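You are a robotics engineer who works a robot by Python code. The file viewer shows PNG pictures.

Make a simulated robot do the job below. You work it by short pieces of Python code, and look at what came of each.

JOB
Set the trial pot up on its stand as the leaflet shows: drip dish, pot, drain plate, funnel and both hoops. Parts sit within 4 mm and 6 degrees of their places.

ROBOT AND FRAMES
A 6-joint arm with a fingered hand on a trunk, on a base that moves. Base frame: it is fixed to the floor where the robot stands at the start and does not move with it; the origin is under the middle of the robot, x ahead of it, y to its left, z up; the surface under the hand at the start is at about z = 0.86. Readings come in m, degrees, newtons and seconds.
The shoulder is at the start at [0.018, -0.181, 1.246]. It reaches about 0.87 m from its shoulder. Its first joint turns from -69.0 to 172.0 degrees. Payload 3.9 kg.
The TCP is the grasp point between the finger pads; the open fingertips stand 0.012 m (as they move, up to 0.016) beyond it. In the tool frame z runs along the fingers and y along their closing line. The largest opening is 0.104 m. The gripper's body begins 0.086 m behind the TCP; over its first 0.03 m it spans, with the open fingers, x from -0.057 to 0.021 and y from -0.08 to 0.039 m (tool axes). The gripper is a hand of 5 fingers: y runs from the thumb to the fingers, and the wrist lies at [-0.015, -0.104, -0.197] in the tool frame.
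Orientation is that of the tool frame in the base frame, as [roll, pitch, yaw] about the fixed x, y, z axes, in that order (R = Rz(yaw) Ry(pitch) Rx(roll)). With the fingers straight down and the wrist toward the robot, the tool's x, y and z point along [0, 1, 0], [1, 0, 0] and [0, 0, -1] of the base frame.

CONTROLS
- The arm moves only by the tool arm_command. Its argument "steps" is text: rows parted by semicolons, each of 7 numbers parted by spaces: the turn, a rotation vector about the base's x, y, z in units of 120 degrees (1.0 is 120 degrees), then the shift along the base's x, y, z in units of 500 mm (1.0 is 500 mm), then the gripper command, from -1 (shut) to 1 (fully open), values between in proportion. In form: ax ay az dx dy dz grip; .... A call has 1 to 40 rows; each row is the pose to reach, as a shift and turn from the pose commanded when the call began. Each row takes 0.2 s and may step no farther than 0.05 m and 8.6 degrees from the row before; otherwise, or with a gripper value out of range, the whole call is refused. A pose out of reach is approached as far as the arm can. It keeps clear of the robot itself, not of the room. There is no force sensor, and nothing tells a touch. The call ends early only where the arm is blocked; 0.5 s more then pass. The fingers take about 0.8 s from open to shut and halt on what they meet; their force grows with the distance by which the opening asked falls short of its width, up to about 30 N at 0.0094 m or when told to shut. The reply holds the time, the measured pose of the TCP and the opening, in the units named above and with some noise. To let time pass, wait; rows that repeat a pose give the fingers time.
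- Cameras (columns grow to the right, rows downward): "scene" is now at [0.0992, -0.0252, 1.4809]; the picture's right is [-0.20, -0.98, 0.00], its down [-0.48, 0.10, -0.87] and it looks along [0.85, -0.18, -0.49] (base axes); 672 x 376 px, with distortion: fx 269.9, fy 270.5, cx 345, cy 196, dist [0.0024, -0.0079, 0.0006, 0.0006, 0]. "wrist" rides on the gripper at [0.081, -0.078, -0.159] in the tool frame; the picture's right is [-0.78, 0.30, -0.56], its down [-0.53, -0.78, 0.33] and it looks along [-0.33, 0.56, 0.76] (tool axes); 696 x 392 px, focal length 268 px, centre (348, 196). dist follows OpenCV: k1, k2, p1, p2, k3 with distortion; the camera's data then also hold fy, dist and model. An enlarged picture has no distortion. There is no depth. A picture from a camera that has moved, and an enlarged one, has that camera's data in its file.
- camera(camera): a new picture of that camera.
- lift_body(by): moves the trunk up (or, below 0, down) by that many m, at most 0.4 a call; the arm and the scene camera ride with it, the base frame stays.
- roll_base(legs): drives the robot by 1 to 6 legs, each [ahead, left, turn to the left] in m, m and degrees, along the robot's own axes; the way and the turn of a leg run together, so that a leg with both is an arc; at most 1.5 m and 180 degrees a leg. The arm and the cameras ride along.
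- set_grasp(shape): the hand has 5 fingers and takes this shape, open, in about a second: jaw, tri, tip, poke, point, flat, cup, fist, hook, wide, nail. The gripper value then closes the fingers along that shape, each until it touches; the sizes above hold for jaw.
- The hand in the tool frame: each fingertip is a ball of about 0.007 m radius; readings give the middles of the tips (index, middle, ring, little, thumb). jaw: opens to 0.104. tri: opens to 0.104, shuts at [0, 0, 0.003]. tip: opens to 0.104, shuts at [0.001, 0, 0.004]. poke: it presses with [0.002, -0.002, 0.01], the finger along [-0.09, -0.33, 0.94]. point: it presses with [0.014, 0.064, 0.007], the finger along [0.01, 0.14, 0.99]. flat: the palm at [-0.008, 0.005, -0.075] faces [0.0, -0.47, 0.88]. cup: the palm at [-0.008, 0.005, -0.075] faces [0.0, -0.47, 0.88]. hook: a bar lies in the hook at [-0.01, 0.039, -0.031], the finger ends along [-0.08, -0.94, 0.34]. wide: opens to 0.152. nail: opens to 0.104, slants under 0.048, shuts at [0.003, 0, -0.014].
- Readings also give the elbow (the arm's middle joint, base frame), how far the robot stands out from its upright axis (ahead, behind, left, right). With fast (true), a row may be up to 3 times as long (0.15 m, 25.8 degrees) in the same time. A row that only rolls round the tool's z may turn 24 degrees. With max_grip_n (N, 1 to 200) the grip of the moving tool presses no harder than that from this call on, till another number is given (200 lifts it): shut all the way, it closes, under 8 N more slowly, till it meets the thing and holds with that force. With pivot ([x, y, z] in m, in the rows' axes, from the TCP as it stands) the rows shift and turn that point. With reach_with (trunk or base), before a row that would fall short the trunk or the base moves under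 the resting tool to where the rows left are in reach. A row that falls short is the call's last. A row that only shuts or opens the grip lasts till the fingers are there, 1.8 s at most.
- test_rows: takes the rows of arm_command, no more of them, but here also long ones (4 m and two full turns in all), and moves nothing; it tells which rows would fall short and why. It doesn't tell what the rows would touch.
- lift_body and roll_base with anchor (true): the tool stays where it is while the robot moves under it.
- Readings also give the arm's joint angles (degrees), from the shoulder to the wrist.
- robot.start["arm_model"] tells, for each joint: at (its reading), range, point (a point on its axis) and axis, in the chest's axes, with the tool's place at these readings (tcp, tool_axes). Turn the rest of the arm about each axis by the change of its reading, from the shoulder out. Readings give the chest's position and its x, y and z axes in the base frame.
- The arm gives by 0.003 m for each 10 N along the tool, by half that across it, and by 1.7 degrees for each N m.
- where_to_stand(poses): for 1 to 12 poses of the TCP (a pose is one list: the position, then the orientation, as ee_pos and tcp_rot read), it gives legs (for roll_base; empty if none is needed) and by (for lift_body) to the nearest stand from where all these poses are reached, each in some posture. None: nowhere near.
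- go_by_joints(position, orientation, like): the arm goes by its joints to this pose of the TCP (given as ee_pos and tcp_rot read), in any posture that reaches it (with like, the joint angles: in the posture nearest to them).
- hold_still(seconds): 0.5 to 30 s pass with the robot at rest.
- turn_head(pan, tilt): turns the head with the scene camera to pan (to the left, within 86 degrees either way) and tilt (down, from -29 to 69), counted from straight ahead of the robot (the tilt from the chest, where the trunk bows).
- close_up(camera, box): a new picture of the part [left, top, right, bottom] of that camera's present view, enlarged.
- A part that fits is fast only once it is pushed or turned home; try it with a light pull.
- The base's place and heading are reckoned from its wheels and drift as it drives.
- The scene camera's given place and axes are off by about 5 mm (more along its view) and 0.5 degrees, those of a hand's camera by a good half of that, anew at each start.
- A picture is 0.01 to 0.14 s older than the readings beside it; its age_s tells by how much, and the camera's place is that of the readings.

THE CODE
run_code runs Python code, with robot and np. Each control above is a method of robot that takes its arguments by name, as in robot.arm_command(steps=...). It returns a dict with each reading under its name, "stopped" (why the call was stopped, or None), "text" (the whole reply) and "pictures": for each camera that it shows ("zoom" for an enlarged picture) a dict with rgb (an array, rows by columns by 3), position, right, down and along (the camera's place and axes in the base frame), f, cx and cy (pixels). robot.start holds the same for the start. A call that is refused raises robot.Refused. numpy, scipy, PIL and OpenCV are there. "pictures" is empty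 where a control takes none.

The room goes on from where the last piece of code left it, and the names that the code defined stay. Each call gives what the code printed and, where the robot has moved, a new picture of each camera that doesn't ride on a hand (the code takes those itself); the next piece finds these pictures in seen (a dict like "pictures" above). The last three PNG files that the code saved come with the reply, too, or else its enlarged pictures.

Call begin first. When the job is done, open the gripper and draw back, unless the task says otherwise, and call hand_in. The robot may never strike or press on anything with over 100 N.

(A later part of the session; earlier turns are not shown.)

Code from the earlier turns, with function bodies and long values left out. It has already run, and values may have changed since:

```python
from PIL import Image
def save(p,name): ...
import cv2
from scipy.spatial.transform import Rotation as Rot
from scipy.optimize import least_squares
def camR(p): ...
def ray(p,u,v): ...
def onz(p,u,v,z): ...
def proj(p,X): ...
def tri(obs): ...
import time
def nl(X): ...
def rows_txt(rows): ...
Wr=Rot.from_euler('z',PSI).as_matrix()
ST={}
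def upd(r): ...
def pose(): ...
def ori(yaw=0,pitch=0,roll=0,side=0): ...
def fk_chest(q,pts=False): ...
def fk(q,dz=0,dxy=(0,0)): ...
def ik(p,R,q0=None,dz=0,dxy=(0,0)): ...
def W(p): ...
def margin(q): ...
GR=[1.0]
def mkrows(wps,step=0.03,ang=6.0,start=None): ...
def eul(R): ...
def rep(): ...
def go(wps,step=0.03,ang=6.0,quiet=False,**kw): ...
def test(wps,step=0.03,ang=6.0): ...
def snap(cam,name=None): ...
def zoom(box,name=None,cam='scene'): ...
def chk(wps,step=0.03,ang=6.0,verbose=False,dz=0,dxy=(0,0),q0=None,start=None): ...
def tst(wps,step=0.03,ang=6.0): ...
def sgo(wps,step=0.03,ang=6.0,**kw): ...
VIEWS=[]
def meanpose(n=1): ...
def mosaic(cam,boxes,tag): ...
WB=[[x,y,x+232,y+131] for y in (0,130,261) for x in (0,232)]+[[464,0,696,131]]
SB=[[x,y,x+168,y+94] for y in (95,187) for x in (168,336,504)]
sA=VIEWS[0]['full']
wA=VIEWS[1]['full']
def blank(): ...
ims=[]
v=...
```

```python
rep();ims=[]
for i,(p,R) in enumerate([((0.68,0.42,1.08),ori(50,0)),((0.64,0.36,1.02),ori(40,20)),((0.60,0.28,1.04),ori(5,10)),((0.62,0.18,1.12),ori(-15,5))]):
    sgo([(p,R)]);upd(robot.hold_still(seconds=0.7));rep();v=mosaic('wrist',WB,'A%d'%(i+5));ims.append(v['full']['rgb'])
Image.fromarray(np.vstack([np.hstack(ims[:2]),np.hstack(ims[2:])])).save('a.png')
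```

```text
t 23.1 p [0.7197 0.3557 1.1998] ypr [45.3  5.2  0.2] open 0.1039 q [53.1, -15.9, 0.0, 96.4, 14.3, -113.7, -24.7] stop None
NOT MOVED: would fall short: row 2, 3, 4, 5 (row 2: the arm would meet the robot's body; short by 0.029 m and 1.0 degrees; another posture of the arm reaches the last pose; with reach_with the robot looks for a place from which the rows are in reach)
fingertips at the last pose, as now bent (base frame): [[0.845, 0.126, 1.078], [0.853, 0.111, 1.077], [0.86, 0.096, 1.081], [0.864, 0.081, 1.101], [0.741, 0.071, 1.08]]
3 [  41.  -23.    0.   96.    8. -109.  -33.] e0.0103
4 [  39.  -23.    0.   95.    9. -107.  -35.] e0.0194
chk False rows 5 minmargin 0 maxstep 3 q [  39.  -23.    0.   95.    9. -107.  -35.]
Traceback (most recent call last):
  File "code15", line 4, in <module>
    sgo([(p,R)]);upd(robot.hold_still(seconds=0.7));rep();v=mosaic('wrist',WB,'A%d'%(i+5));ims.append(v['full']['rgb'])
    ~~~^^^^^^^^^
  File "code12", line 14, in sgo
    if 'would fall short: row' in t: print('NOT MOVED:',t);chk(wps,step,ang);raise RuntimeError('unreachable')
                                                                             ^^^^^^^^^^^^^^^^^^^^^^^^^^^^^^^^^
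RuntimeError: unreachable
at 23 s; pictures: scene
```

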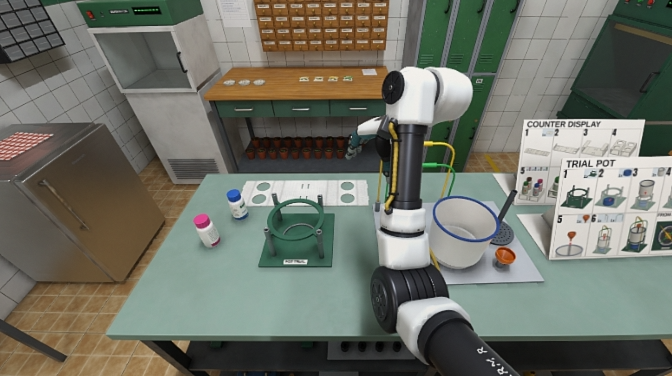

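```python
ims=[]
for i,(p,R) in enumerate([((0.70,0.32,1.08),ori(50,5)),((0.66,0.27,1.02),ori(40,20)),((0.62,0.21,1.06),ori(5,10)),((0.64,0.12,1.14),ori(-15,5))]):
    sgo([(p,R)]);upd(robot.hold_still(seconds=0.7));rep();v=mosaic('wrist',WB,'A%d'%(i+5));ims.append(v['full']['rgb'])
Image.fromarray(np.vstack([np.hstack(ims[:2]),np.hstack(ims[2:])])).save('a.png')
```

```text
t 24.4 p [0.6998 0.3215 1.0809] ypr [49.7  4.8 -0.3] open 0.1039 q [37.2, -10.0, 0.0, 101.6, 20.9, -106.5, -33.4] stop None
   err mm 1.8 deg 0.5
t 25.1 p [0.7002 0.3215 1.0813] ypr [49.6  4.7 -0.3] open 0.1039 q [37.3, -10.0, 0.0, 101.6, 20.8, -106.5, -33.4] stop None
t 27.0 p [0.6582 0.2705 1.0203] ypr [40.1 20.3  0.1] open 0.1039 q [13.5, 4.7, 0.0, 118.4, 36.4, -81.7, -26.6] stop None
   err mm 1.9 deg 0.3
t 27.7 p [0.6584 0.2705 1.0204] ypr [40.1 20.3  0.1] open 0.1039 q [13.5, 4.7, 0.0, 118.4, 36.3, -81.6, -26.6] stop None
t 30.0 p [0.6192 0.2094 1.0589] ypr [ 4.9  9.6 -0.1] open 0.1039 q [15.4, -7.8, 0.0, 128.0, -3.7, -96.6, -7.6] stop None
   err mm 1.5 deg 0.4
t 30.7 p [0.6192 0.2094 1.059 ] ypr [ 4.9  9.6 -0.1] open 0.1039 q [15.4, -7.8, 0.0, 128.0, -3.7, -96.6, -7.6] stop None
t 32.3 p [0.6443 0.1197 1.1361] ypr [-14.8   5.6   0.2] open 0.1039 q [31.2, 6.9, 0.0, 121.7, -3.9, -111.4, 11.5] stop None
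   err mm 5.8 deg 0.7
t 33.0 p [0.6444 0.1194 1.1357] ypr [-14.8   5.6   0.2] open 0.1039 q [31.1, 6.9, 0.0, 121.7, -3.9, -111.3, 11.5] stop None
at 33 s; pictures: scene, a.png
```

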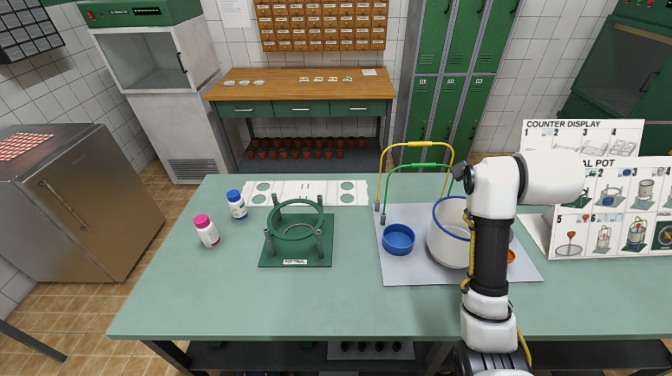

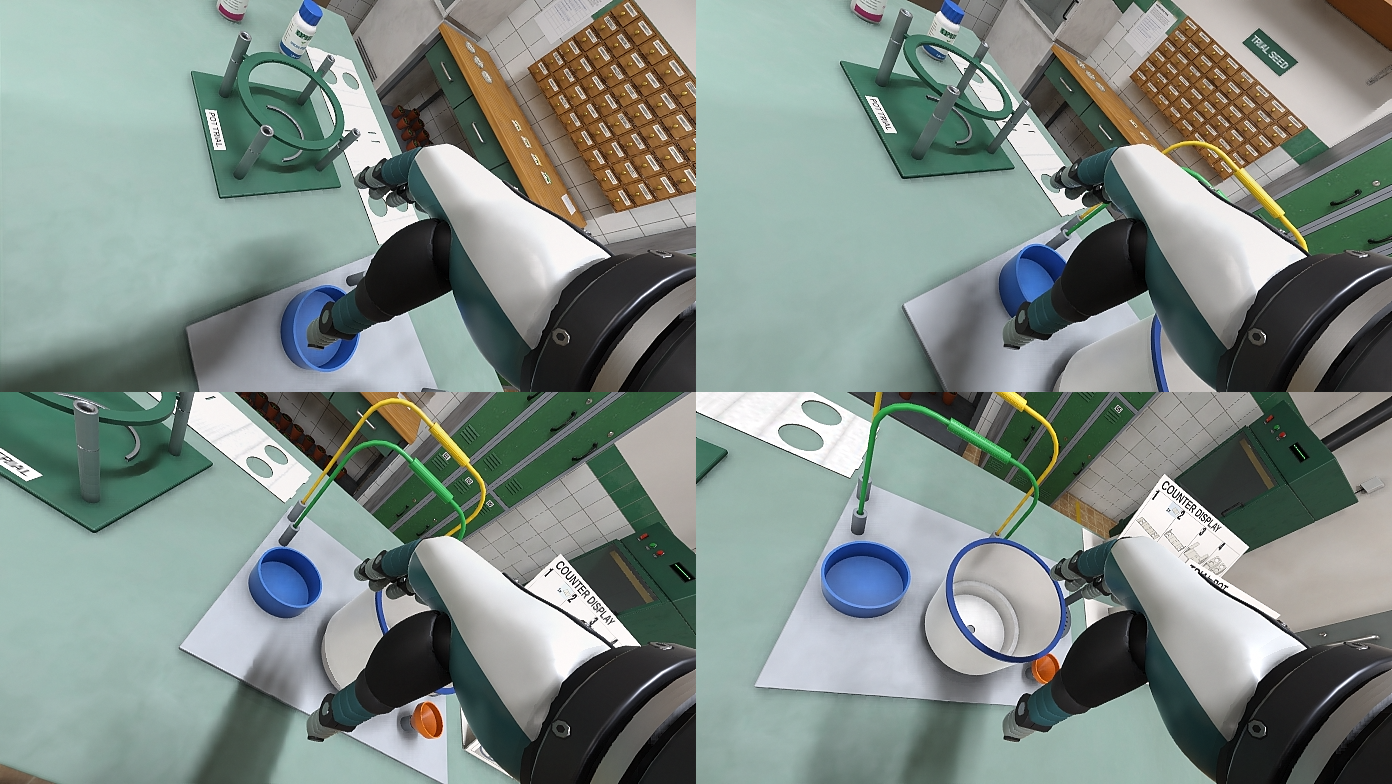

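```python
SB2=[[x,y,x+168,y+94] for y in (20,114,208) for x in (168,336,504)]
v=mosaic('scene',SB2,'A9');blank()
sift=cv2.SIFT_create(contrastThreshold=0.02)
handpoly=np.array([(340,165),(410,135),(465,135),(620,240),(696,245),(696,392),(490,392),(440,310),(350,350),(295,360),(295,310),(360,255),(380,215),(345,200)],np.float32)
def feats(v):
    N=[];D=[]
    for t in v['tiles']:
        g=cv2.cvtColor(np.asarray(t['rgb']),cv2.COLOR_RGB2GRAY);k,d=sift.detectAndCompute(g,None)
        if d is None: continue
        uv=np.array([x.pt for x in k])-0.25+0.5   # pixel-edge coordinates
        n=(uv-[t['cx'],t['cy']])/t['f']
        if v['cam']=='wrist':
            px=n*267.8+[348,196];m=np.array([cv2.pointPolygonTest(handpoly,(float(a),float(b)),False)<0 for a,b in px]);n=n[m];d=d[m]
        d=np.sqrt(d/(d.sum(1,keepdims=True)+1e-9));N.append(n);D.append(d)
    v['N']=np.vstack(N);v['D']=np.vstack(D).astype(np.float32)
    v['o']=np.mean([t['position'] for t in v['tiles']],0);v['R']=Rot.from_matrix([camR(t) for t in v['tiles']]).mean().as_matrix()
for v in VIEWS: feats(v);print(v['tag'],v['cam'],len(v['N']),np.std([t['position'] for t in v['tiles']],0),v['tiles'][0]['f'],v['tiles'][0]['cx'],v['tiles'][1]['cx'],v['tiles'][0]['cy'])
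def dirs(v,N=None):
    N=v['N'] if N is None else N
    d=np.c_[N,np.ones(len(N))]@v['R'].T;return d/np.linalg.norm(d,axis=1,keepdims=True)
def match(a,b,tol=0.03):
    m=cv2.BFMatcher().knnMatch(a['D'],b['D'],k=2);I=np.array([(x.queryIdx,x.trainIdx) for x,y in m if x.distance<0.75*y.distance]).reshape(-1,2)
    da=dirs(a)[I[:,0]];db=dirs(b)[I[:,1]];t=b['o']-a['o'];n=np.cross(t,da);n/=np.linalg.norm(n,axis=1,keepdims=True)
    e=(n*db).sum(1);return I[np.abs(e)<tol],e[np.abs(e)<tol]
PAIRS={}
for i in range(len(VIEWS)):
    s=''
    for j in range(i+1,len(VIEWS)):
        I,e=match(VIEWS[i],VIEWS[j]);PAIRS[i,j]=I;s+=' %d:%d(%.1f)'%(j,len(I),1e3*np.median(e) if len(I) else 0)
    print(i,s)
```

```text
A0 scene 2097 [0. 0. 0.] 1076.4 707.9 36.0 404.5
A0 wrist 1430 [0. 0. 0.] 801.3 1041.3 348.0 586.5
A1 wrist 1931 [0. 0. 0.] 801.3 1041.3 348.0 586.5
A2 wrist 1576 [0. 0. 0.] 801.3 1041.3 348.0 586.5
A3 wrist 2696 [0. 0. 0.] 801.3 1041.3 348.0 586.5
A4 wrist 2397 [0. 0. 0.] 801.3 1041.3 348.0 586.5
A5 wrist 2092 [0. 0. 0.] 801.3 1041.3 348.0 586.5
A6 wrist 1808 [0. 0. 0.] 801.3 1041.3 348.0 586.5
A7 wrist 939 [0. 0. 0.] 801.3 1041.3 348.0 586.5
A8 wrist 817 [0. 0. 0.] 801.3 1041.3 348.0 586.5
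A9 scene 3405 [0. 0. 0.] 1072.6 707.7 36.2 702.5
0  1:49(-0.1) 2:83(5.3) 3:48(-4.1) 4:38(19.8) 5:46(20.6) 6:31(11.0) 7:8(20.9) 8:33(11.7) 9:51(-12.0) 10:512(-1.1)
1  2:161(-0.5) 3:124(-1.3) 4:14(-7.2) 5:22(14.0) 6:2(0.3) 7:6(-4.1) 8:56(-2.5) 9:62(1.1) 10:53(11.2)
2  3:196(-1.7) 4:17(-4.6) 5:2(-4.8) 6:2(21.1) 7:0(0.0) 8:42(-2.0) 9:80(-0.3) 10:72(11.8)
3  4:24(-1.8) 5:6(-4.5) 6:1(-11.4) 7:4(-7.5) 8:57(0.1) 9:59(-1.6) 10:58(13.6)
4  5:320(-1.3) 6:163(-5.6) 7:147(-2.4) 8:19(-0.1) 9:12(-5.2) 10:206(14.9)
5  6:478(-1.0) 7:320(-0.0) 8:9(-6.2) 9:6(0.3) 10:130(12.9)
6  7:198(1.1) 8:12(7.7) 9:0(0.0) 10:83(8.2)
7  8:32(-1.5) 9:1(-1.0) 10:49(5.1)
8  9:21(-0.5) 10:42(-4.2)
9  10:37(-8.3)
10
at 33 s; pictures: a.png
```

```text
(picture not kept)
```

```python
def corr(o,R,x): return o+R@x[:3], R@Rot.from_rotvec(x[3:6]).as_matrix()
def solve(VS,PR,x0=None,fs=0.0006,sp=0.0003,sr=0.0008):
    n=len(VS)
    def poses(x):
        P=[]
        for i,v in enumerate(VS):
            o,R=corr(v['o'],v['R'],x[:6] if v['cam']=='wrist' else x[6:12]);P.append(corr(o,R,x[12+6*i:18+6*i]))
        return P
    def epi(x):
        P=poses(x);E=[]
        for (i,j),I in PR.items():
            if len(I)==0: continue
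            a=np.c_[VS[i]['N'][I[:,0]],np.ones(len(I))];b=np.c_[VS[j]['N'][I[:,1]],np.ones(len(I))]
            t=P[j][0]-P[i][0];t=t/np.linalg.norm(t);tx=np.array([[0,-t[2],t[1]],[t[2],0,-t[0]],[-t[1],t[0],0]])
            Em=P[j][1].T@tx@P[i][1];la=a@Em.T;lb=b@Em
            E.append((b*la).sum(1)/np.sqrt(la[:,0]**2+la[:,1]**2+lb[:,0]**2+lb[:,1]**2))
        return np.concatenate(E)
    sig=np.r_[[0.003]*3,[0.005]*3,[0.006]*3,[0.009]*3,np.tile([sp]*3+[sr]*3,n)]
    x=np.zeros(len(sig)) if x0 is None else x0
    for s in (0.008,0.003,0.0015,fs):
        def f(x):
            e=epi(x)/s;return np.r_[np.sign(e)*np.sqrt(np.log1p(e*e)),x/sig]
        so=least_squares(f,x,x_scale=sig,max_nfev=25);x=so.x
    e=epi(x);C=np.linalg.inv(so.jac.T@so.jac)
    print('n',len(e),'median abs mrad',1e3*np.median(np.abs(e)),'inl',(np.abs(e)<0.0015).mean())
    print('wrist mm',x[:3]*1e3,'deg',np.degrees(x[3:6]),'sd',np.sqrt(np.diag(C))[:3]*1e3,np.degrees(np.sqrt(np.diag(C))[3:6]))
    print('scene mm',x[6:9]*1e3,'deg',np.degrees(x[9:12]),'sd',np.sqrt(np.diag(C))[6:9]*1e3,np.degrees(np.sqrt(np.diag(C))[9:12]))
    print(np.c_[x[12:].reshape(-1,6)[:,:3]*1e3,np.degrees(x[12:].reshape(-1,6)[:,3:])].round(2))
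    return x,poses(x)
t=time.time();XC,PO=solve(VIEWS,PAIRS);print(time.time()-t)
```

```text
n 4304 median abs mrad 0.23436268546104858 inl 0.7771840148698885
wrist mm [-1.9824  0.1976 -1.6905] deg [-0.1158 -0.0314  0.4889] sd [0.7899 0.6105 0.7691] [0.055  0.0407 0.0479]
scene mm [-1.2419 -2.0597 -9.5424] deg [ 0.7309 -0.3622  0.4579] sd [0.5399 1.0111 0.9831] [0.0495 0.0644 0.0572]
[[ 0.   -0.13  0.11 -0.01 -0.01  0.01]
 [-0.55 -0.12  0.5   0.04  0.06 -0.08]
 [ 0.55  0.28  0.38 -0.03 -0.02  0.03]
 [-0.54  0.33 -0.21 -0.02 -0.02 -0.01]
 [-0.03  0.23 -0.36  0.04 -0.05 -0.05]
 [ 0.07 -1.16 -0.15  0.   -0.01  0.05]
 [ 0.19  1.01  0.48 -0.08 -0.02 -0.01]
 [ 0.4   0.01 -0.05  0.03  0.03  0.04]
 [-0.47  0.06 -0.78 -0.01 -0.07  0.01]
 [ 0.36 -0.64  0.17  0.03  0.1   0.04]
 [-0.01  0.12 -0.13  0.02  0.   -0.  ]]
13.031622886657715
at 33 s; pictures: none, as the robot has not moved
```

```python
from PIL import ImageDraw
for v,(o,R) in zip(VIEWS,PO): v['oc'],v['Rc']=o,R
def setc(v):
    t=v['tiles'][0];v['o']=np.array(t['position']);v['R']=Rot.from_matrix(camR(t)).as_matrix()
    v['oc'],v['Rc']=corr(v['o'],v['R'],XC[:6] if v['cam']=='wrist' else XC[6:12]);return v
def vn(v,X):
    c=(np.asarray(X,float)-v['oc'])@v['Rc'];return c[...,:2]/np.maximum(c[...,2:3],1e-6)
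def samp_n(v,n):
    out=np.zeros(n.shape[:-1]+(3,),np.uint8)
    for t in [v['full']]+sorted(v['tiles'],key=lambda t:t['f']):
        u=(n[...,0]*t['f']+t['cx']-0.5).astype(np.float32);w=(n[...,1]*t.get('fy',t['f'])+t['cy']-0.5).astype(np.float32)
        H,Wd=t['rgb'].shape[:2];m=(u>=0)&(u<=Wd-1)&(w>=0)&(w<=H-1)
        if m.any(): out[m]=cv2.remap(np.ascontiguousarray(t['rgb']),u,w,cv2.INTER_LINEAR)[m]
    return out
def ortho(v,c,half,px=500,grid=None):
    s=(np.arange(px)+0.5)/px*2*half-half
    X=np.stack(np.broadcast_arrays(c[0]-s[:,None],c[1]-s[None,:],np.float64(c[2])),-1)
    im=Image.fromarray(samp_n(v,vn(v,X)));d=ImageDraw.Draw(im)
    if grid:
        for k in range(int(np.ceil((c[0]-half)/grid)),int((c[0]+half)/grid)+1):
            y=(c[0]-k*grid+half)/2/half*px;d.line([(0,y),(6,y)],fill='red');d.text((8,y-5),'%.3f'%(k*grid),fill='red')
        for k in range(int(np.ceil((c[1]-half)/grid)),int((c[1]+half)/grid)+1):
            x=(c[1]-k*grid+half)/2/half*px;d.line([(x,0),(x,6)],fill='red');d.text((x-12,8),'%.3f'%(k*grid),fill='red')
    return np.array(im)
def look(v,c,half,px=500):
    # virtual upright camera centred on c
    z=np.asarray(c,float)-v['oc'];D=np.linalg.norm(z);z/=D;x=np.cross(z,[0,0,1.]);x/=np.linalg.norm(x);y=np.cross(z,x)
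    f=px/2/(half/D);s=(np.arange(px)+0.5-px/2)/f
    X=v['oc']+z+s[None,:,None]*x+s[:,None,None]*y
    return dict(rgb=samp_n(v,vn(v,X)),position=v['oc'],right=x,down=y,along=z,f=f,cx=px/2,cy=px/2)
def sheet(ims,name='a.png',cols=3):
    ims=[i['rgb'] if isinstance(i,dict) else i for i in ims]
    while len(ims)%cols: ims.append(np.zeros_like(ims[0]))
    Image.fromarray(np.vstack([np.hstack(ims[i:i+cols]) for i in range(0,len(ims),cols)])).save(name)
LS=[look(VIEWS[i],(0.775,0.534,0.92),0.16) for i in (0,4,5,6,7,10)]
sheet(LS)
```

```text
at 33 s; pictures: a.png
```

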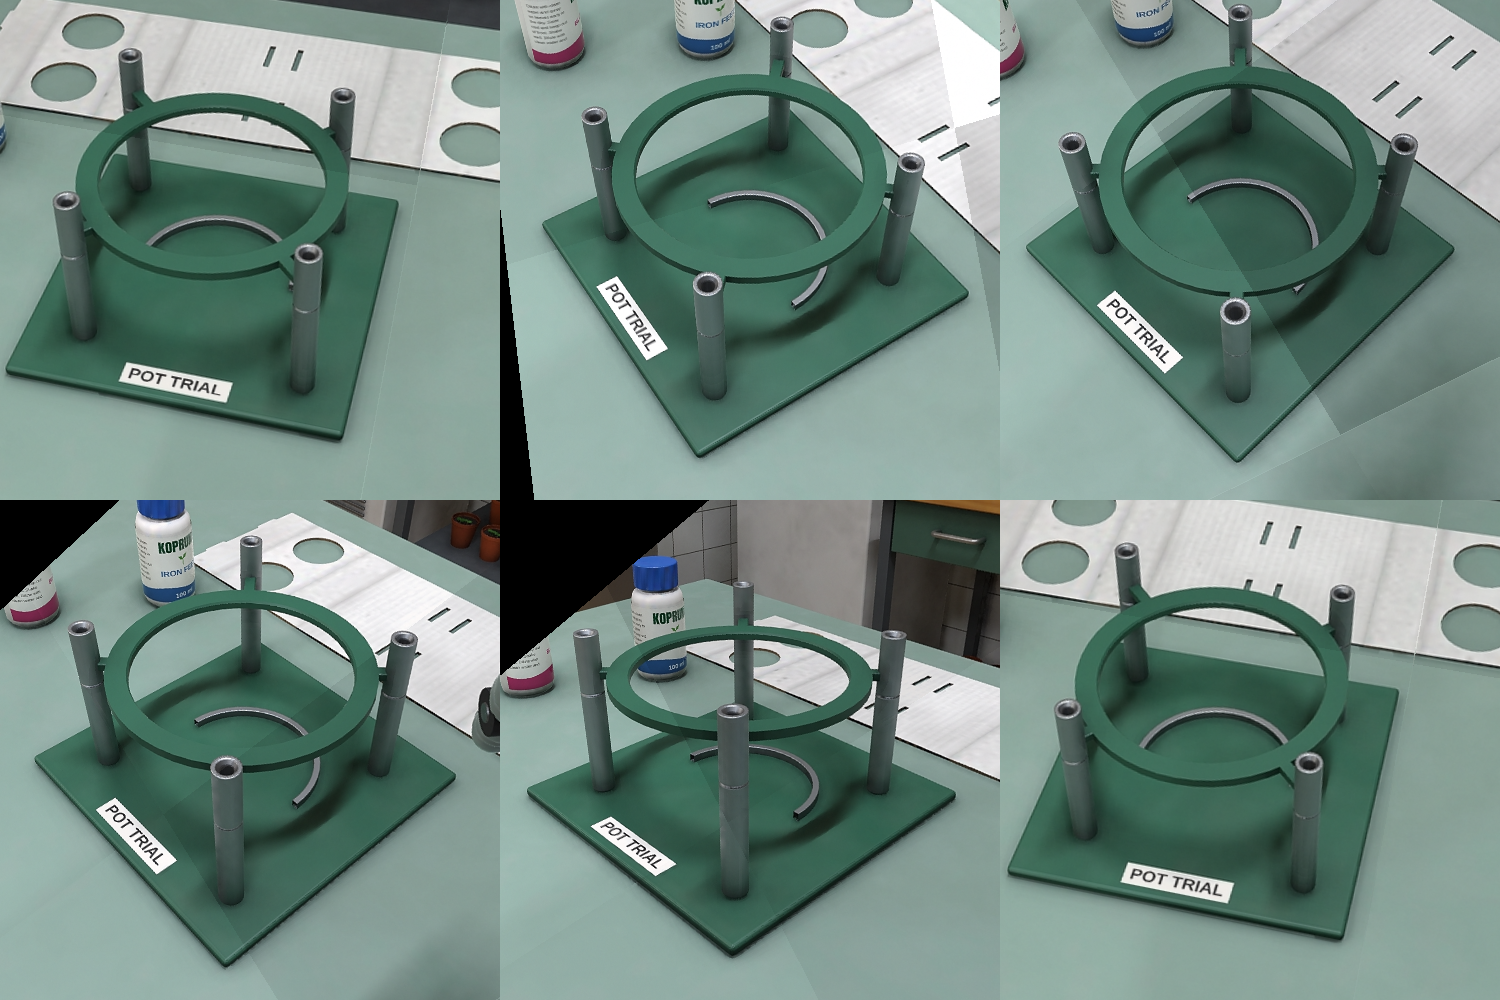

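```python
def T(L,pts,cols=3,px=500):
    obs=[]
    for u,v in pts: obs.append((L[int(v//px)*cols+int(u//px)],u%px+0.5,v%px+0.5))
    X,r=tri(obs);print(X.round(4),np.round(np.array(r)*1e3,1));return X
pFL=T(LS,[(65,200),(595,115),(1072,143),(80,628),(586,633),(1066,708)])
pFR=T(LS,[(308,253),(708,284),(1235,311),(226,768),(733,710),(1308,763)])
pBR=T(LS,[(343,95),(911,162),(1404,144),(404,638),(894,635),(1343,593)])
pBL=T(LS,[(130,55),(782,23),(1239,11),(250,540),(742,584),(1127,549)])
print('label');T(LS,[(120,379),(598,290),(1099,306),(97,811),(592,826),(1121,882)]);T(LS,[(228,401),(650,359),(1168,372),(160,872),(659,872),(1231,902)])
print('corner');T(LS,[(341,436),(699,455),(1238,460),(226,964),(732,953),(1342,937)]);T(LS,[(7,369),(543,224),(1028,247),(36,759),(528,791),(1008,870)]);T(LS,[(398,200),(967,292),(1453,248),(455,775),(954,795),(1398,690)])
print('arc ends');T(LS,[(709,202),(1189,198),(196,721),(691,757)]);T(LS,[(793,304),(295,802),(796,815)])
def edgefit(views,curve,x0,rng=(0.003,0.0015,0.0008),fix=None,pol=0,verbose=True,mask=None):
    # curve(x)->(N,3) pts,(N,3) tangents ; fit to strongest colour edge along the image normal
    x=np.array(x0,float);free=np.array([i for i in range(len(x)) if not(fix and i in fix)])
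    for rg in rng:
        P,Tn=curve(x);data=[]
        for v in views:
            n=vn(v,P);t=vn(v,P+1e-4*Tn)-n;t/=np.linalg.norm(t,axis=1,keepdims=True);nr=np.c_[-t[:,1],t[:,0]]
            D=((P-v['oc'])@v['Rc'])[:,2];s=np.linspace(-1,1,41)*rg
            im=samp_n(v,n[:,None,:]+nr[:,None,:]*(s[None,:,None]/D[:,None,None])).astype(np.float32)
            ok=im.sum(2).min(1)>0
            im=cv2.GaussianBlur(im,(9,1),1.5);g=np.linalg.norm(np.gradient(im,axis=1),axis=2);k=g[:,2:-2].argmax(1)+2
            ok&=(k>2)&(k<38)&(g.max(1)*0.0008/rg>0.6)
            if mask is not None: ok&=mask(v,P)
            data.append((v,np.where(ok)[0],(n+nr*(s[k]/D)[:,None])[ok],nr[ok],D[ok]))
        def f(y,split=False):
            xx=x.copy();xx[free]=y;P,_=curve(xx);E=[((vn(v,P[i])-m)*nr).sum(1)*D for v,i,m,nr,D in data]
            return E if split else np.concatenate(E)*1e3
        x[free]=least_squares(f,x[free],loss='cauchy',f_scale=max(rg*1e3/4,0.25),x_scale=0.001).x
    if verbose: print(x.round(4),[(len(e),round(float(np.median(np.abs(e)))*1e3,2) if len(e) else None) for e in f(x[free],True)])
    return x
def circ(a0=0,a1=360,n=90):
    a=np.radians(np.linspace(a0,a1,n,endpoint=False))
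    return lambda x:(np.c_[x[0]+x[3]*np.cos(a),x[1]+x[3]*np.sin(a),x[2]+0*a],np.c_[-np.sin(a),np.cos(a),0*a])
def draw(L,curves):
    out=[]
    for l in L:
        im=np.ascontiguousarray(l['rgb']).copy()
        for P in curves:
            for u,v in proj(l,P): 
                if abs(u)<5000 and abs(v)<5000: cv2.circle(im,(int((u-.5)*16),int((v-.5)*16)),14,(255,0,0),-1,cv2.LINE_AA,4)
        out.append(im)
    return out
cS=(pFL+pFR+pBR+pBL)/4;print(cS,np.linalg.norm(pFL-pBR),np.linalg.norm(pFR-pBL))
sheet([ortho(VIEWS[i],(cS[0],cS[1],z),0.11,grid=0.02) for z in (0.945,0.872) for i in (0,5,6)])
```

```text
[0.7244 0.6329 0.9848] [0.2 0.4 0.7 0.6 0.3 0.3]
[0.7164 0.4849 0.9852] [0.1 0.3 0.3 0.1 0.5 0.5]
[0.8636 0.4943 0.9856] [0.1 0.2 0.1 0.7 0.4 0.4]
[0.8707 0.6418 0.9862] [0.5 0.4 0.4 0.6 1.  0.7]
label
[0.6908 0.5963 0.8686] [1.3 1.7 0.5 0.2 0.6 0.9]
[0.6926 0.5262 0.8699] [1.1 0.4 0.3 0.8 1.2 1.3]
corner
[0.6862 0.4536 0.8642] [0.4 0.2 0.3 0.4 0.8 0.4]
[0.6845 0.6714 0.8648] [0.3 0.5 0.5 0.1 0.4 0.4]
[0.9035 0.4554 0.8661] [1.1 0.7 0.2 0.4 1.6 0.5]
arc ends
[0.7943 0.6185 0.8716] [0.  0.5 0.7 0.6]
[0.7952 0.5102 0.8718] [0.6 0.8 0.3]
[0.7938 0.5635 0.9855] 0.19644245277888558 0.22003508026810545
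at 33 s; pictures: a.png
```

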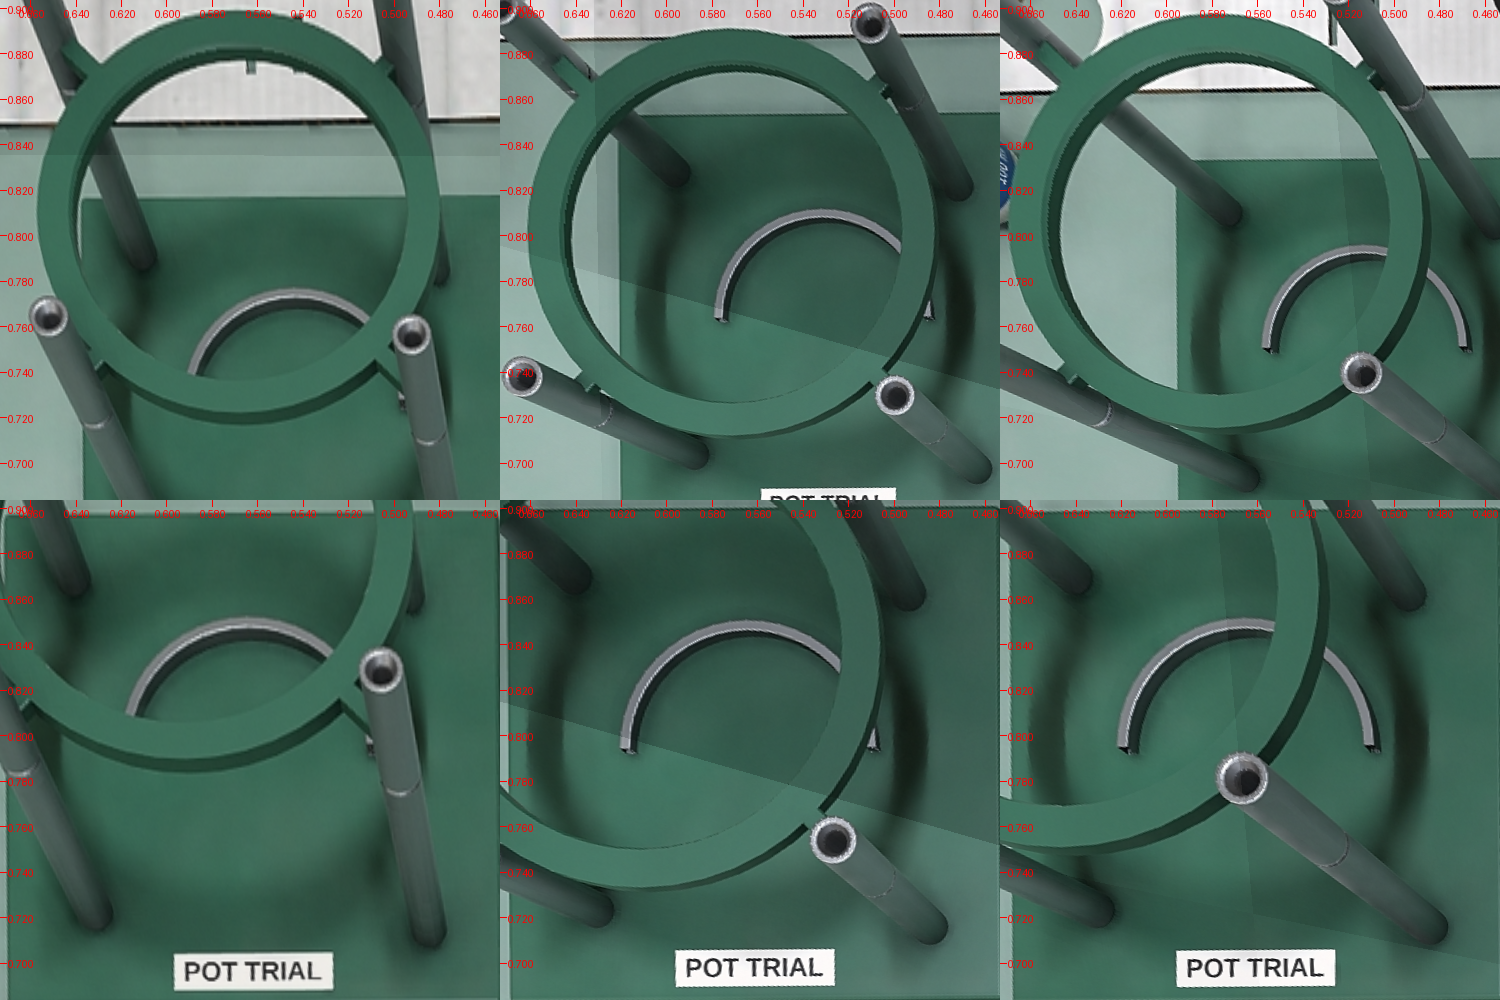

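```python
SV=[VIEWS[i] for i in (0,4,5,6,7,10)]
ringO=edgefit(SV,circ(),[0.794,0.5635,0.963,0.085]);ringI=edgefit(SV,circ(),[0.794,0.5635,0.963,0.071])
arc=edgefit(SV,circ(-85,85,40),[0.794,0.564,0.872,0.057],rng=(0.0015,0.0008))
LP=[look(VIEWS[i],(0.77,0.15,0.95),0.26,750) for i in (0,1,3,9)]
sheet(LP,cols=2)
```

```text
[0.7936 0.5633 0.9608 0.086 ] [(88, 0.15), (88, 0.11), (86, 0.11), (88, 0.29), (86, 0.09), (87, 0.2)]
[0.7936 0.5634 0.9594 0.0714] [(83, 0.16), (84, 0.17), (88, 0.31), (86, 0.33), (84, 0.18), (83, 0.2)]
[0.7932 0.5631 0.875  0.056 ] [(31, 0.14), (34, 0.11), (35, 0.14), (35, 0.16), (34, 0.09), (35, 0.16)]
at 33 s; pictures: a.png
```

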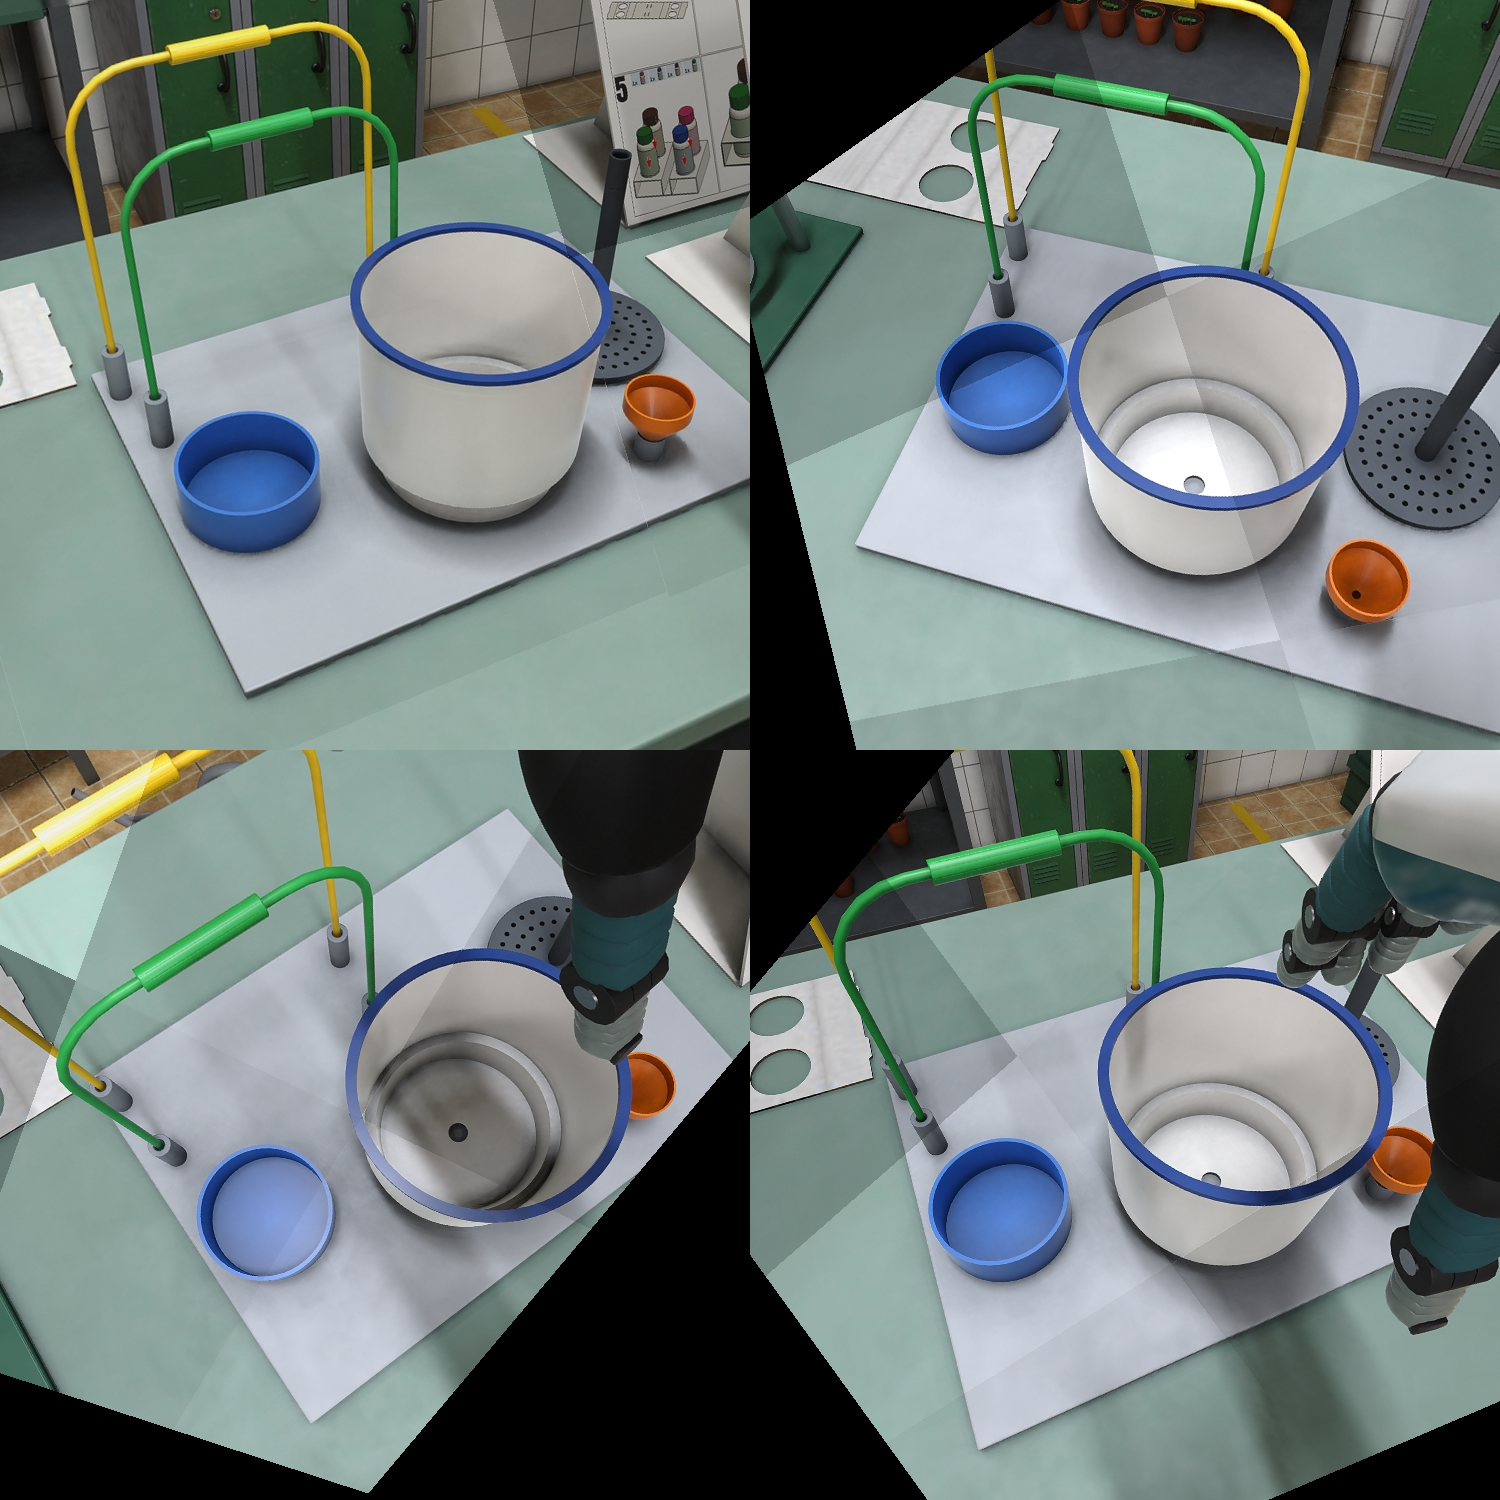

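```python
def T2(pts): return T(LP,pts,2,750)
print('dish');d0=T2([(247,462),(1003,375),(265,1213),(1000,1202)])
print('pot');p0_=T2([(481,302),(1213,385),(488,1085),(1245,1084)])
print('pothole');T2([(1194,484),(458,1132),(1211,1180)])
print('funnel');f0=T2([(659,398),(1367,577)])
print('mat');T2([(247,693),(856,544),(311,1422),(979,1447)])
print('g handle');T2([(211,140),(1055,85),(140,977),(931,871)]);T2([(311,118),(1167,103),(262,905),(1059,841)])
print('y handle');T2([(169,55),(41,840)]);T2([(269,36),(173,768)])
print('g sock');T2([(154,396),(998,276),(162,1144),(924,1118)]);print('y sock');T2([(112,350),(1013,220),(103,1087)]);T2([(1267,272),(336,932),(1135,989)])
PV=[VIEWS[i] for i in (0,1,2,3,4,8,9,10)]
dishO=edgefit(PV,circ(),[*d0,0.05],rng=(0.003,0.0015,0.0008))
potO=edgefit(PV,circ(),[*p0_,0.083],rng=(0.003,0.0015,0.0008));potI=edgefit(PV,circ(),[*potO[:3],potO[3]-0.007],rng=(0.002,0.0008))
funO=edgefit([VIEWS[i] for i in (0,1,2,8,10)],circ(),[*f0,0.025])
LF=[look(VIEWS[i],(0.76,-0.02,0.93),0.14,500) for i in (0,1,2,8,9,10)]
sheet(draw(LF,[circ()(x)[0] for x in (dishO,potO,potI,funO)]))
```

```text
dish
[0.7674 0.2477 0.9065] [1.1 1.4 0.9 2.1]
pot
[0.7395 0.0859 1.0113] [2.4 1.4 1.4 3.2]
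pothole
[0.7423 0.0866 0.8729] [0.5 0.4 0.7]
funnel
[ 0.6903 -0.0367  0.9223] [0.1 0.1]
mat
[0.6235 0.3044 0.8653] [0.6 0.5 0.3 0.1]
g handle
[0.8608 0.2237 1.1041] [0.9 1.3 1.3 0.1]
[0.8625 0.1541 1.1042] [1.5 1.2 0.7 0.6]
y handle
[0.9289 0.2264 1.1328] [0.4 0.4]
[0.9292 0.1564 1.1324] [1. 1.]
g sock
[0.8532 0.2864 0.9126] [1.6 0.9 1.2 1.4]
y sock
[0.9174 0.3012 0.9124] [1.  0.4 0.7]
[0.9316 0.0798 0.906 ] [1.8 0.8 1.1]
[0.7671 0.2469 0.9087 0.0485] [(88, 0.25), (85, 0.38), (38, 0.3), (85, 0.53), (88, 0.3), (82, 0.28), (75, 0.31), (88, 0.3)]
[0.7389 0.0874 1.0144 0.0821] [(74, 0.31), (70, 0.52), (58, 0.4), (65, 0.45), (27, 0.43), (30, 0.54), (66, 0.27), (46, 0.34)]
[0.741  0.0872 1.0173 0.0772] [(85, 0.34), (65, 0.23), (37, 0.28), (57, 0.28), (33, 0.11), (31, 0.53), (77, 0.1), (47, 0.26)]
[ 0.6907 -0.0376  0.923   0.0234] [(90, 0.1), (90, 0.18), (90, 0.13), (89, 0.54), (39, 0.12)]
at 33 s; pictures: a.png
```

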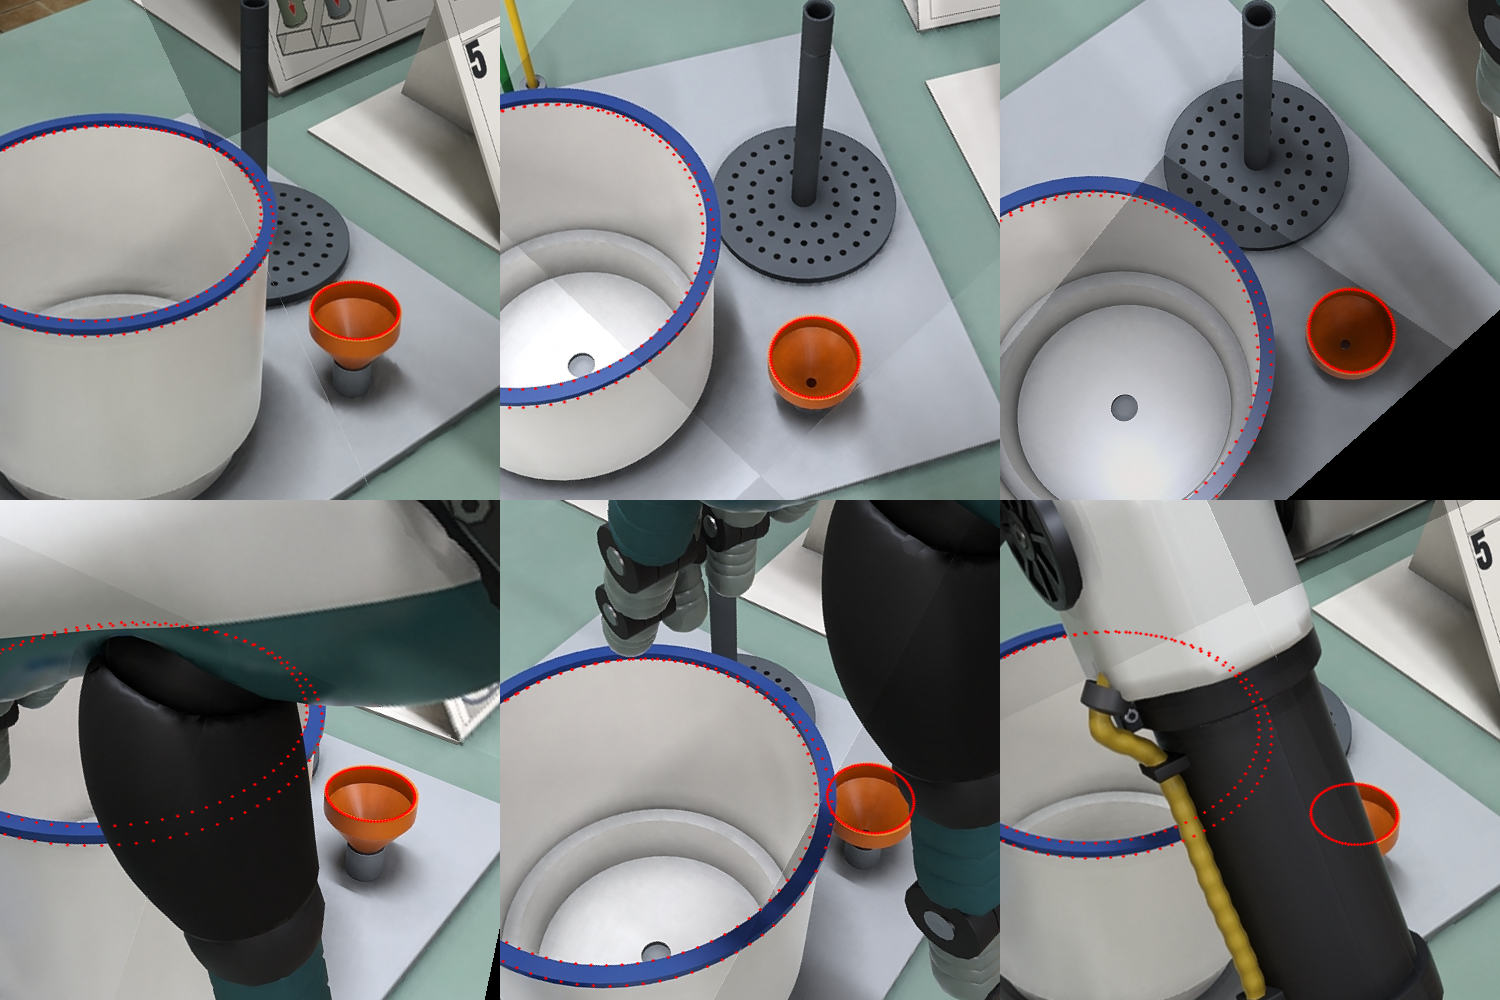

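```python
def L2(pts): return T(LF,pts)
print('tube top');tube=L2([(254,3),(818,9),(1258,12)]);
plO=edgefit([VIEWS[i] for i in (0,1,2)],circ(),[*L2([(804,201),(1256,161)])[:2],0.871,0.061],rng=(0.004,0.002,0.001))
sgo([((0.66,0.22,1.16),ori(30,10)),((0.66,0.27,1.14),ori(70,10))])
```

```text
tube top
[ 0.8221 -0.0722  1.0411] [0.6 0.6 0.2]
[ 0.8217 -0.0725  0.8714] [0.1 0.1]
[ 0.8204 -0.0712  0.8769  0.0595] [(46, 0.18), (77, 0.23), (76, 0.14)]
t 36.4 p [0.6591 0.271  1.1451] ypr [70.   9.5 -0.3] open 0.1039 q [41.1, 9.6, 0.0, 108.8, 59.6, -115.1, -30.5] stop None
   err mm 5.3 deg 0.6
at 36 s; pictures: scene
```

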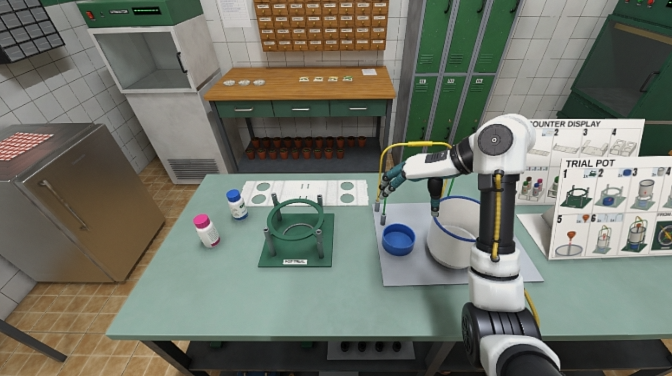

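```python
def view(cam,boxes,tag=''):
    tiles=[zoom(b,None,cam) for b in boxes];full=snap(cam)
    return setc(dict(cam=cam,tag=tag,tiles=tiles or [full],full=full,base=list(ST['robot x, y, heading']),tcp=pose()))
def viewat(cam,pts,half,tag=''):
    # zoom round 3D points; half = half height of the box in m
    full=snap(cam);H,Wd=full['rgb'].shape[:2];boxes=[]
    for X in np.atleast_2d(pts):
        u,v=proj(full,X)[0];D=(X-full['position'])@full['along'];h=min(H,max(H/6+1,2*half*full['f']/D));w=h*Wd/H
        x0=np.clip(u-w/2,0,Wd-w);y0=np.clip(v-h/2,0,H-h);boxes.append([x0,y0,x0+w,y0+h])
    return view(cam,boxes,tag)
def toolplane(v,x=0,px=500,half=0.14,c=(0,-0.07)):
    p,R=v['tcp'];s=(np.arange(px)+0.5)/px*2*half-half
    X=p+x*R[:,0]+(c[0]-s[None,:,None])*R[:,1]+(c[1]+s[:,None,None])*R[:,2]
    im=Image.fromarray(samp_n(v,vn(v,X)));d=ImageDraw.Draw(im)
    for a in np.arange(-0.2,0.2,0.02):
        u=(c[0]-a+half)/2/half*px;d.text((u-8,2),'%d'%round(a*1e3),fill='red');w_=(a-c[1]+half)/2/half*px;d.text((2,w_-5),'%d'%round(a*1e3),fill='red')
        for b in np.arange(-0.2,0.2,0.02):
            w_=(b-c[1]+half)/2/half*px;d.ellipse([u-1,w_-1,u+1,w_+1],fill='red')
    return np.array(im)
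def grip(g,**kw):
    r=upd(robot.arm_command(steps='0 0 0 0 0 0 %.4f'%g,**kw));GR[0]=g;return r
sgo([((0.68,0.30,1.13),ori(75,22))])
ims=[]
def shot(n):
    p,R=pose();v=viewat('scene',p-0.06*R[:,2],0.13);ims.append(toolplane(v));print(n,ST['opening'],ST['fingertips'])
shot('jaw open');grip(-1);shot('jaw shut');grip(1)
for s in ('point','poke','flat','hook'):
    upd(robot.set_grasp(shape=s));shot(s)
upd(robot.set_grasp(shape='jaw'));sheet(ims)
```

```text
t 37.4 p [0.6794 0.3009 1.1289] ypr [74.8 22.3  0.4] open 0.1039 q [38.5, 11.4, 0.0, 102.1, 70.2, -102.3, -37.9] stop None
   err mm 1.6 deg 0.5
jaw open 0.1039 [[0.0063, 0.0578, 0.0028], [-0.0112, 0.0588, 0.0041], [-0.0277, 0.0582, 0.0002], [-0.0428, 0.0572, -0.0184], [0.0001, -0.0589, 0.0017]]
jaw shut 0.0 [[0.0054, 0.0034, 0.0041], [-0.0114, 0.0019, 0.0028], [-0.028, 0.0038, -0.0001], [-0.0434, 0.0059, -0.0122], [-0.0003, -0.0065, 0.0019]]
point 0.0002 [[0.0144, 0.0642, 0.0003], [-0.0104, -0.0085, -0.0516], [-0.0252, -0.0106, -0.0584], [-0.0388, -0.0113, -0.0619], [0.0179, 0.0331, -0.028]]
poke 0.0002 [[0.0019, 0.0039, 0.0044], [-0.009, -0.0034, -0.0444], [-0.0249, -0.0076, -0.0491], [-0.0388, -0.0088, -0.0553], [0.0104, 0.0012, -0.0398]]
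flat 0.0002 [[0.0091, 0.0914, -0.0193], [-0.0096, 0.1031, -0.017], [-0.033, 0.0936, -0.0202], [-0.0579, 0.0669, -0.0287], [0.0436, 0.0541, -0.0467]]
hook 0.0399 [[0.0083, 0.035, -0.0145], [-0.0107, 0.0408, -0.008], [-0.0282, 0.034, -0.014], [-0.0476, 0.0251, -0.0279], [0.0475, 0.0501, -0.0431]]
at 53 s; pictures: scene, a.png
```

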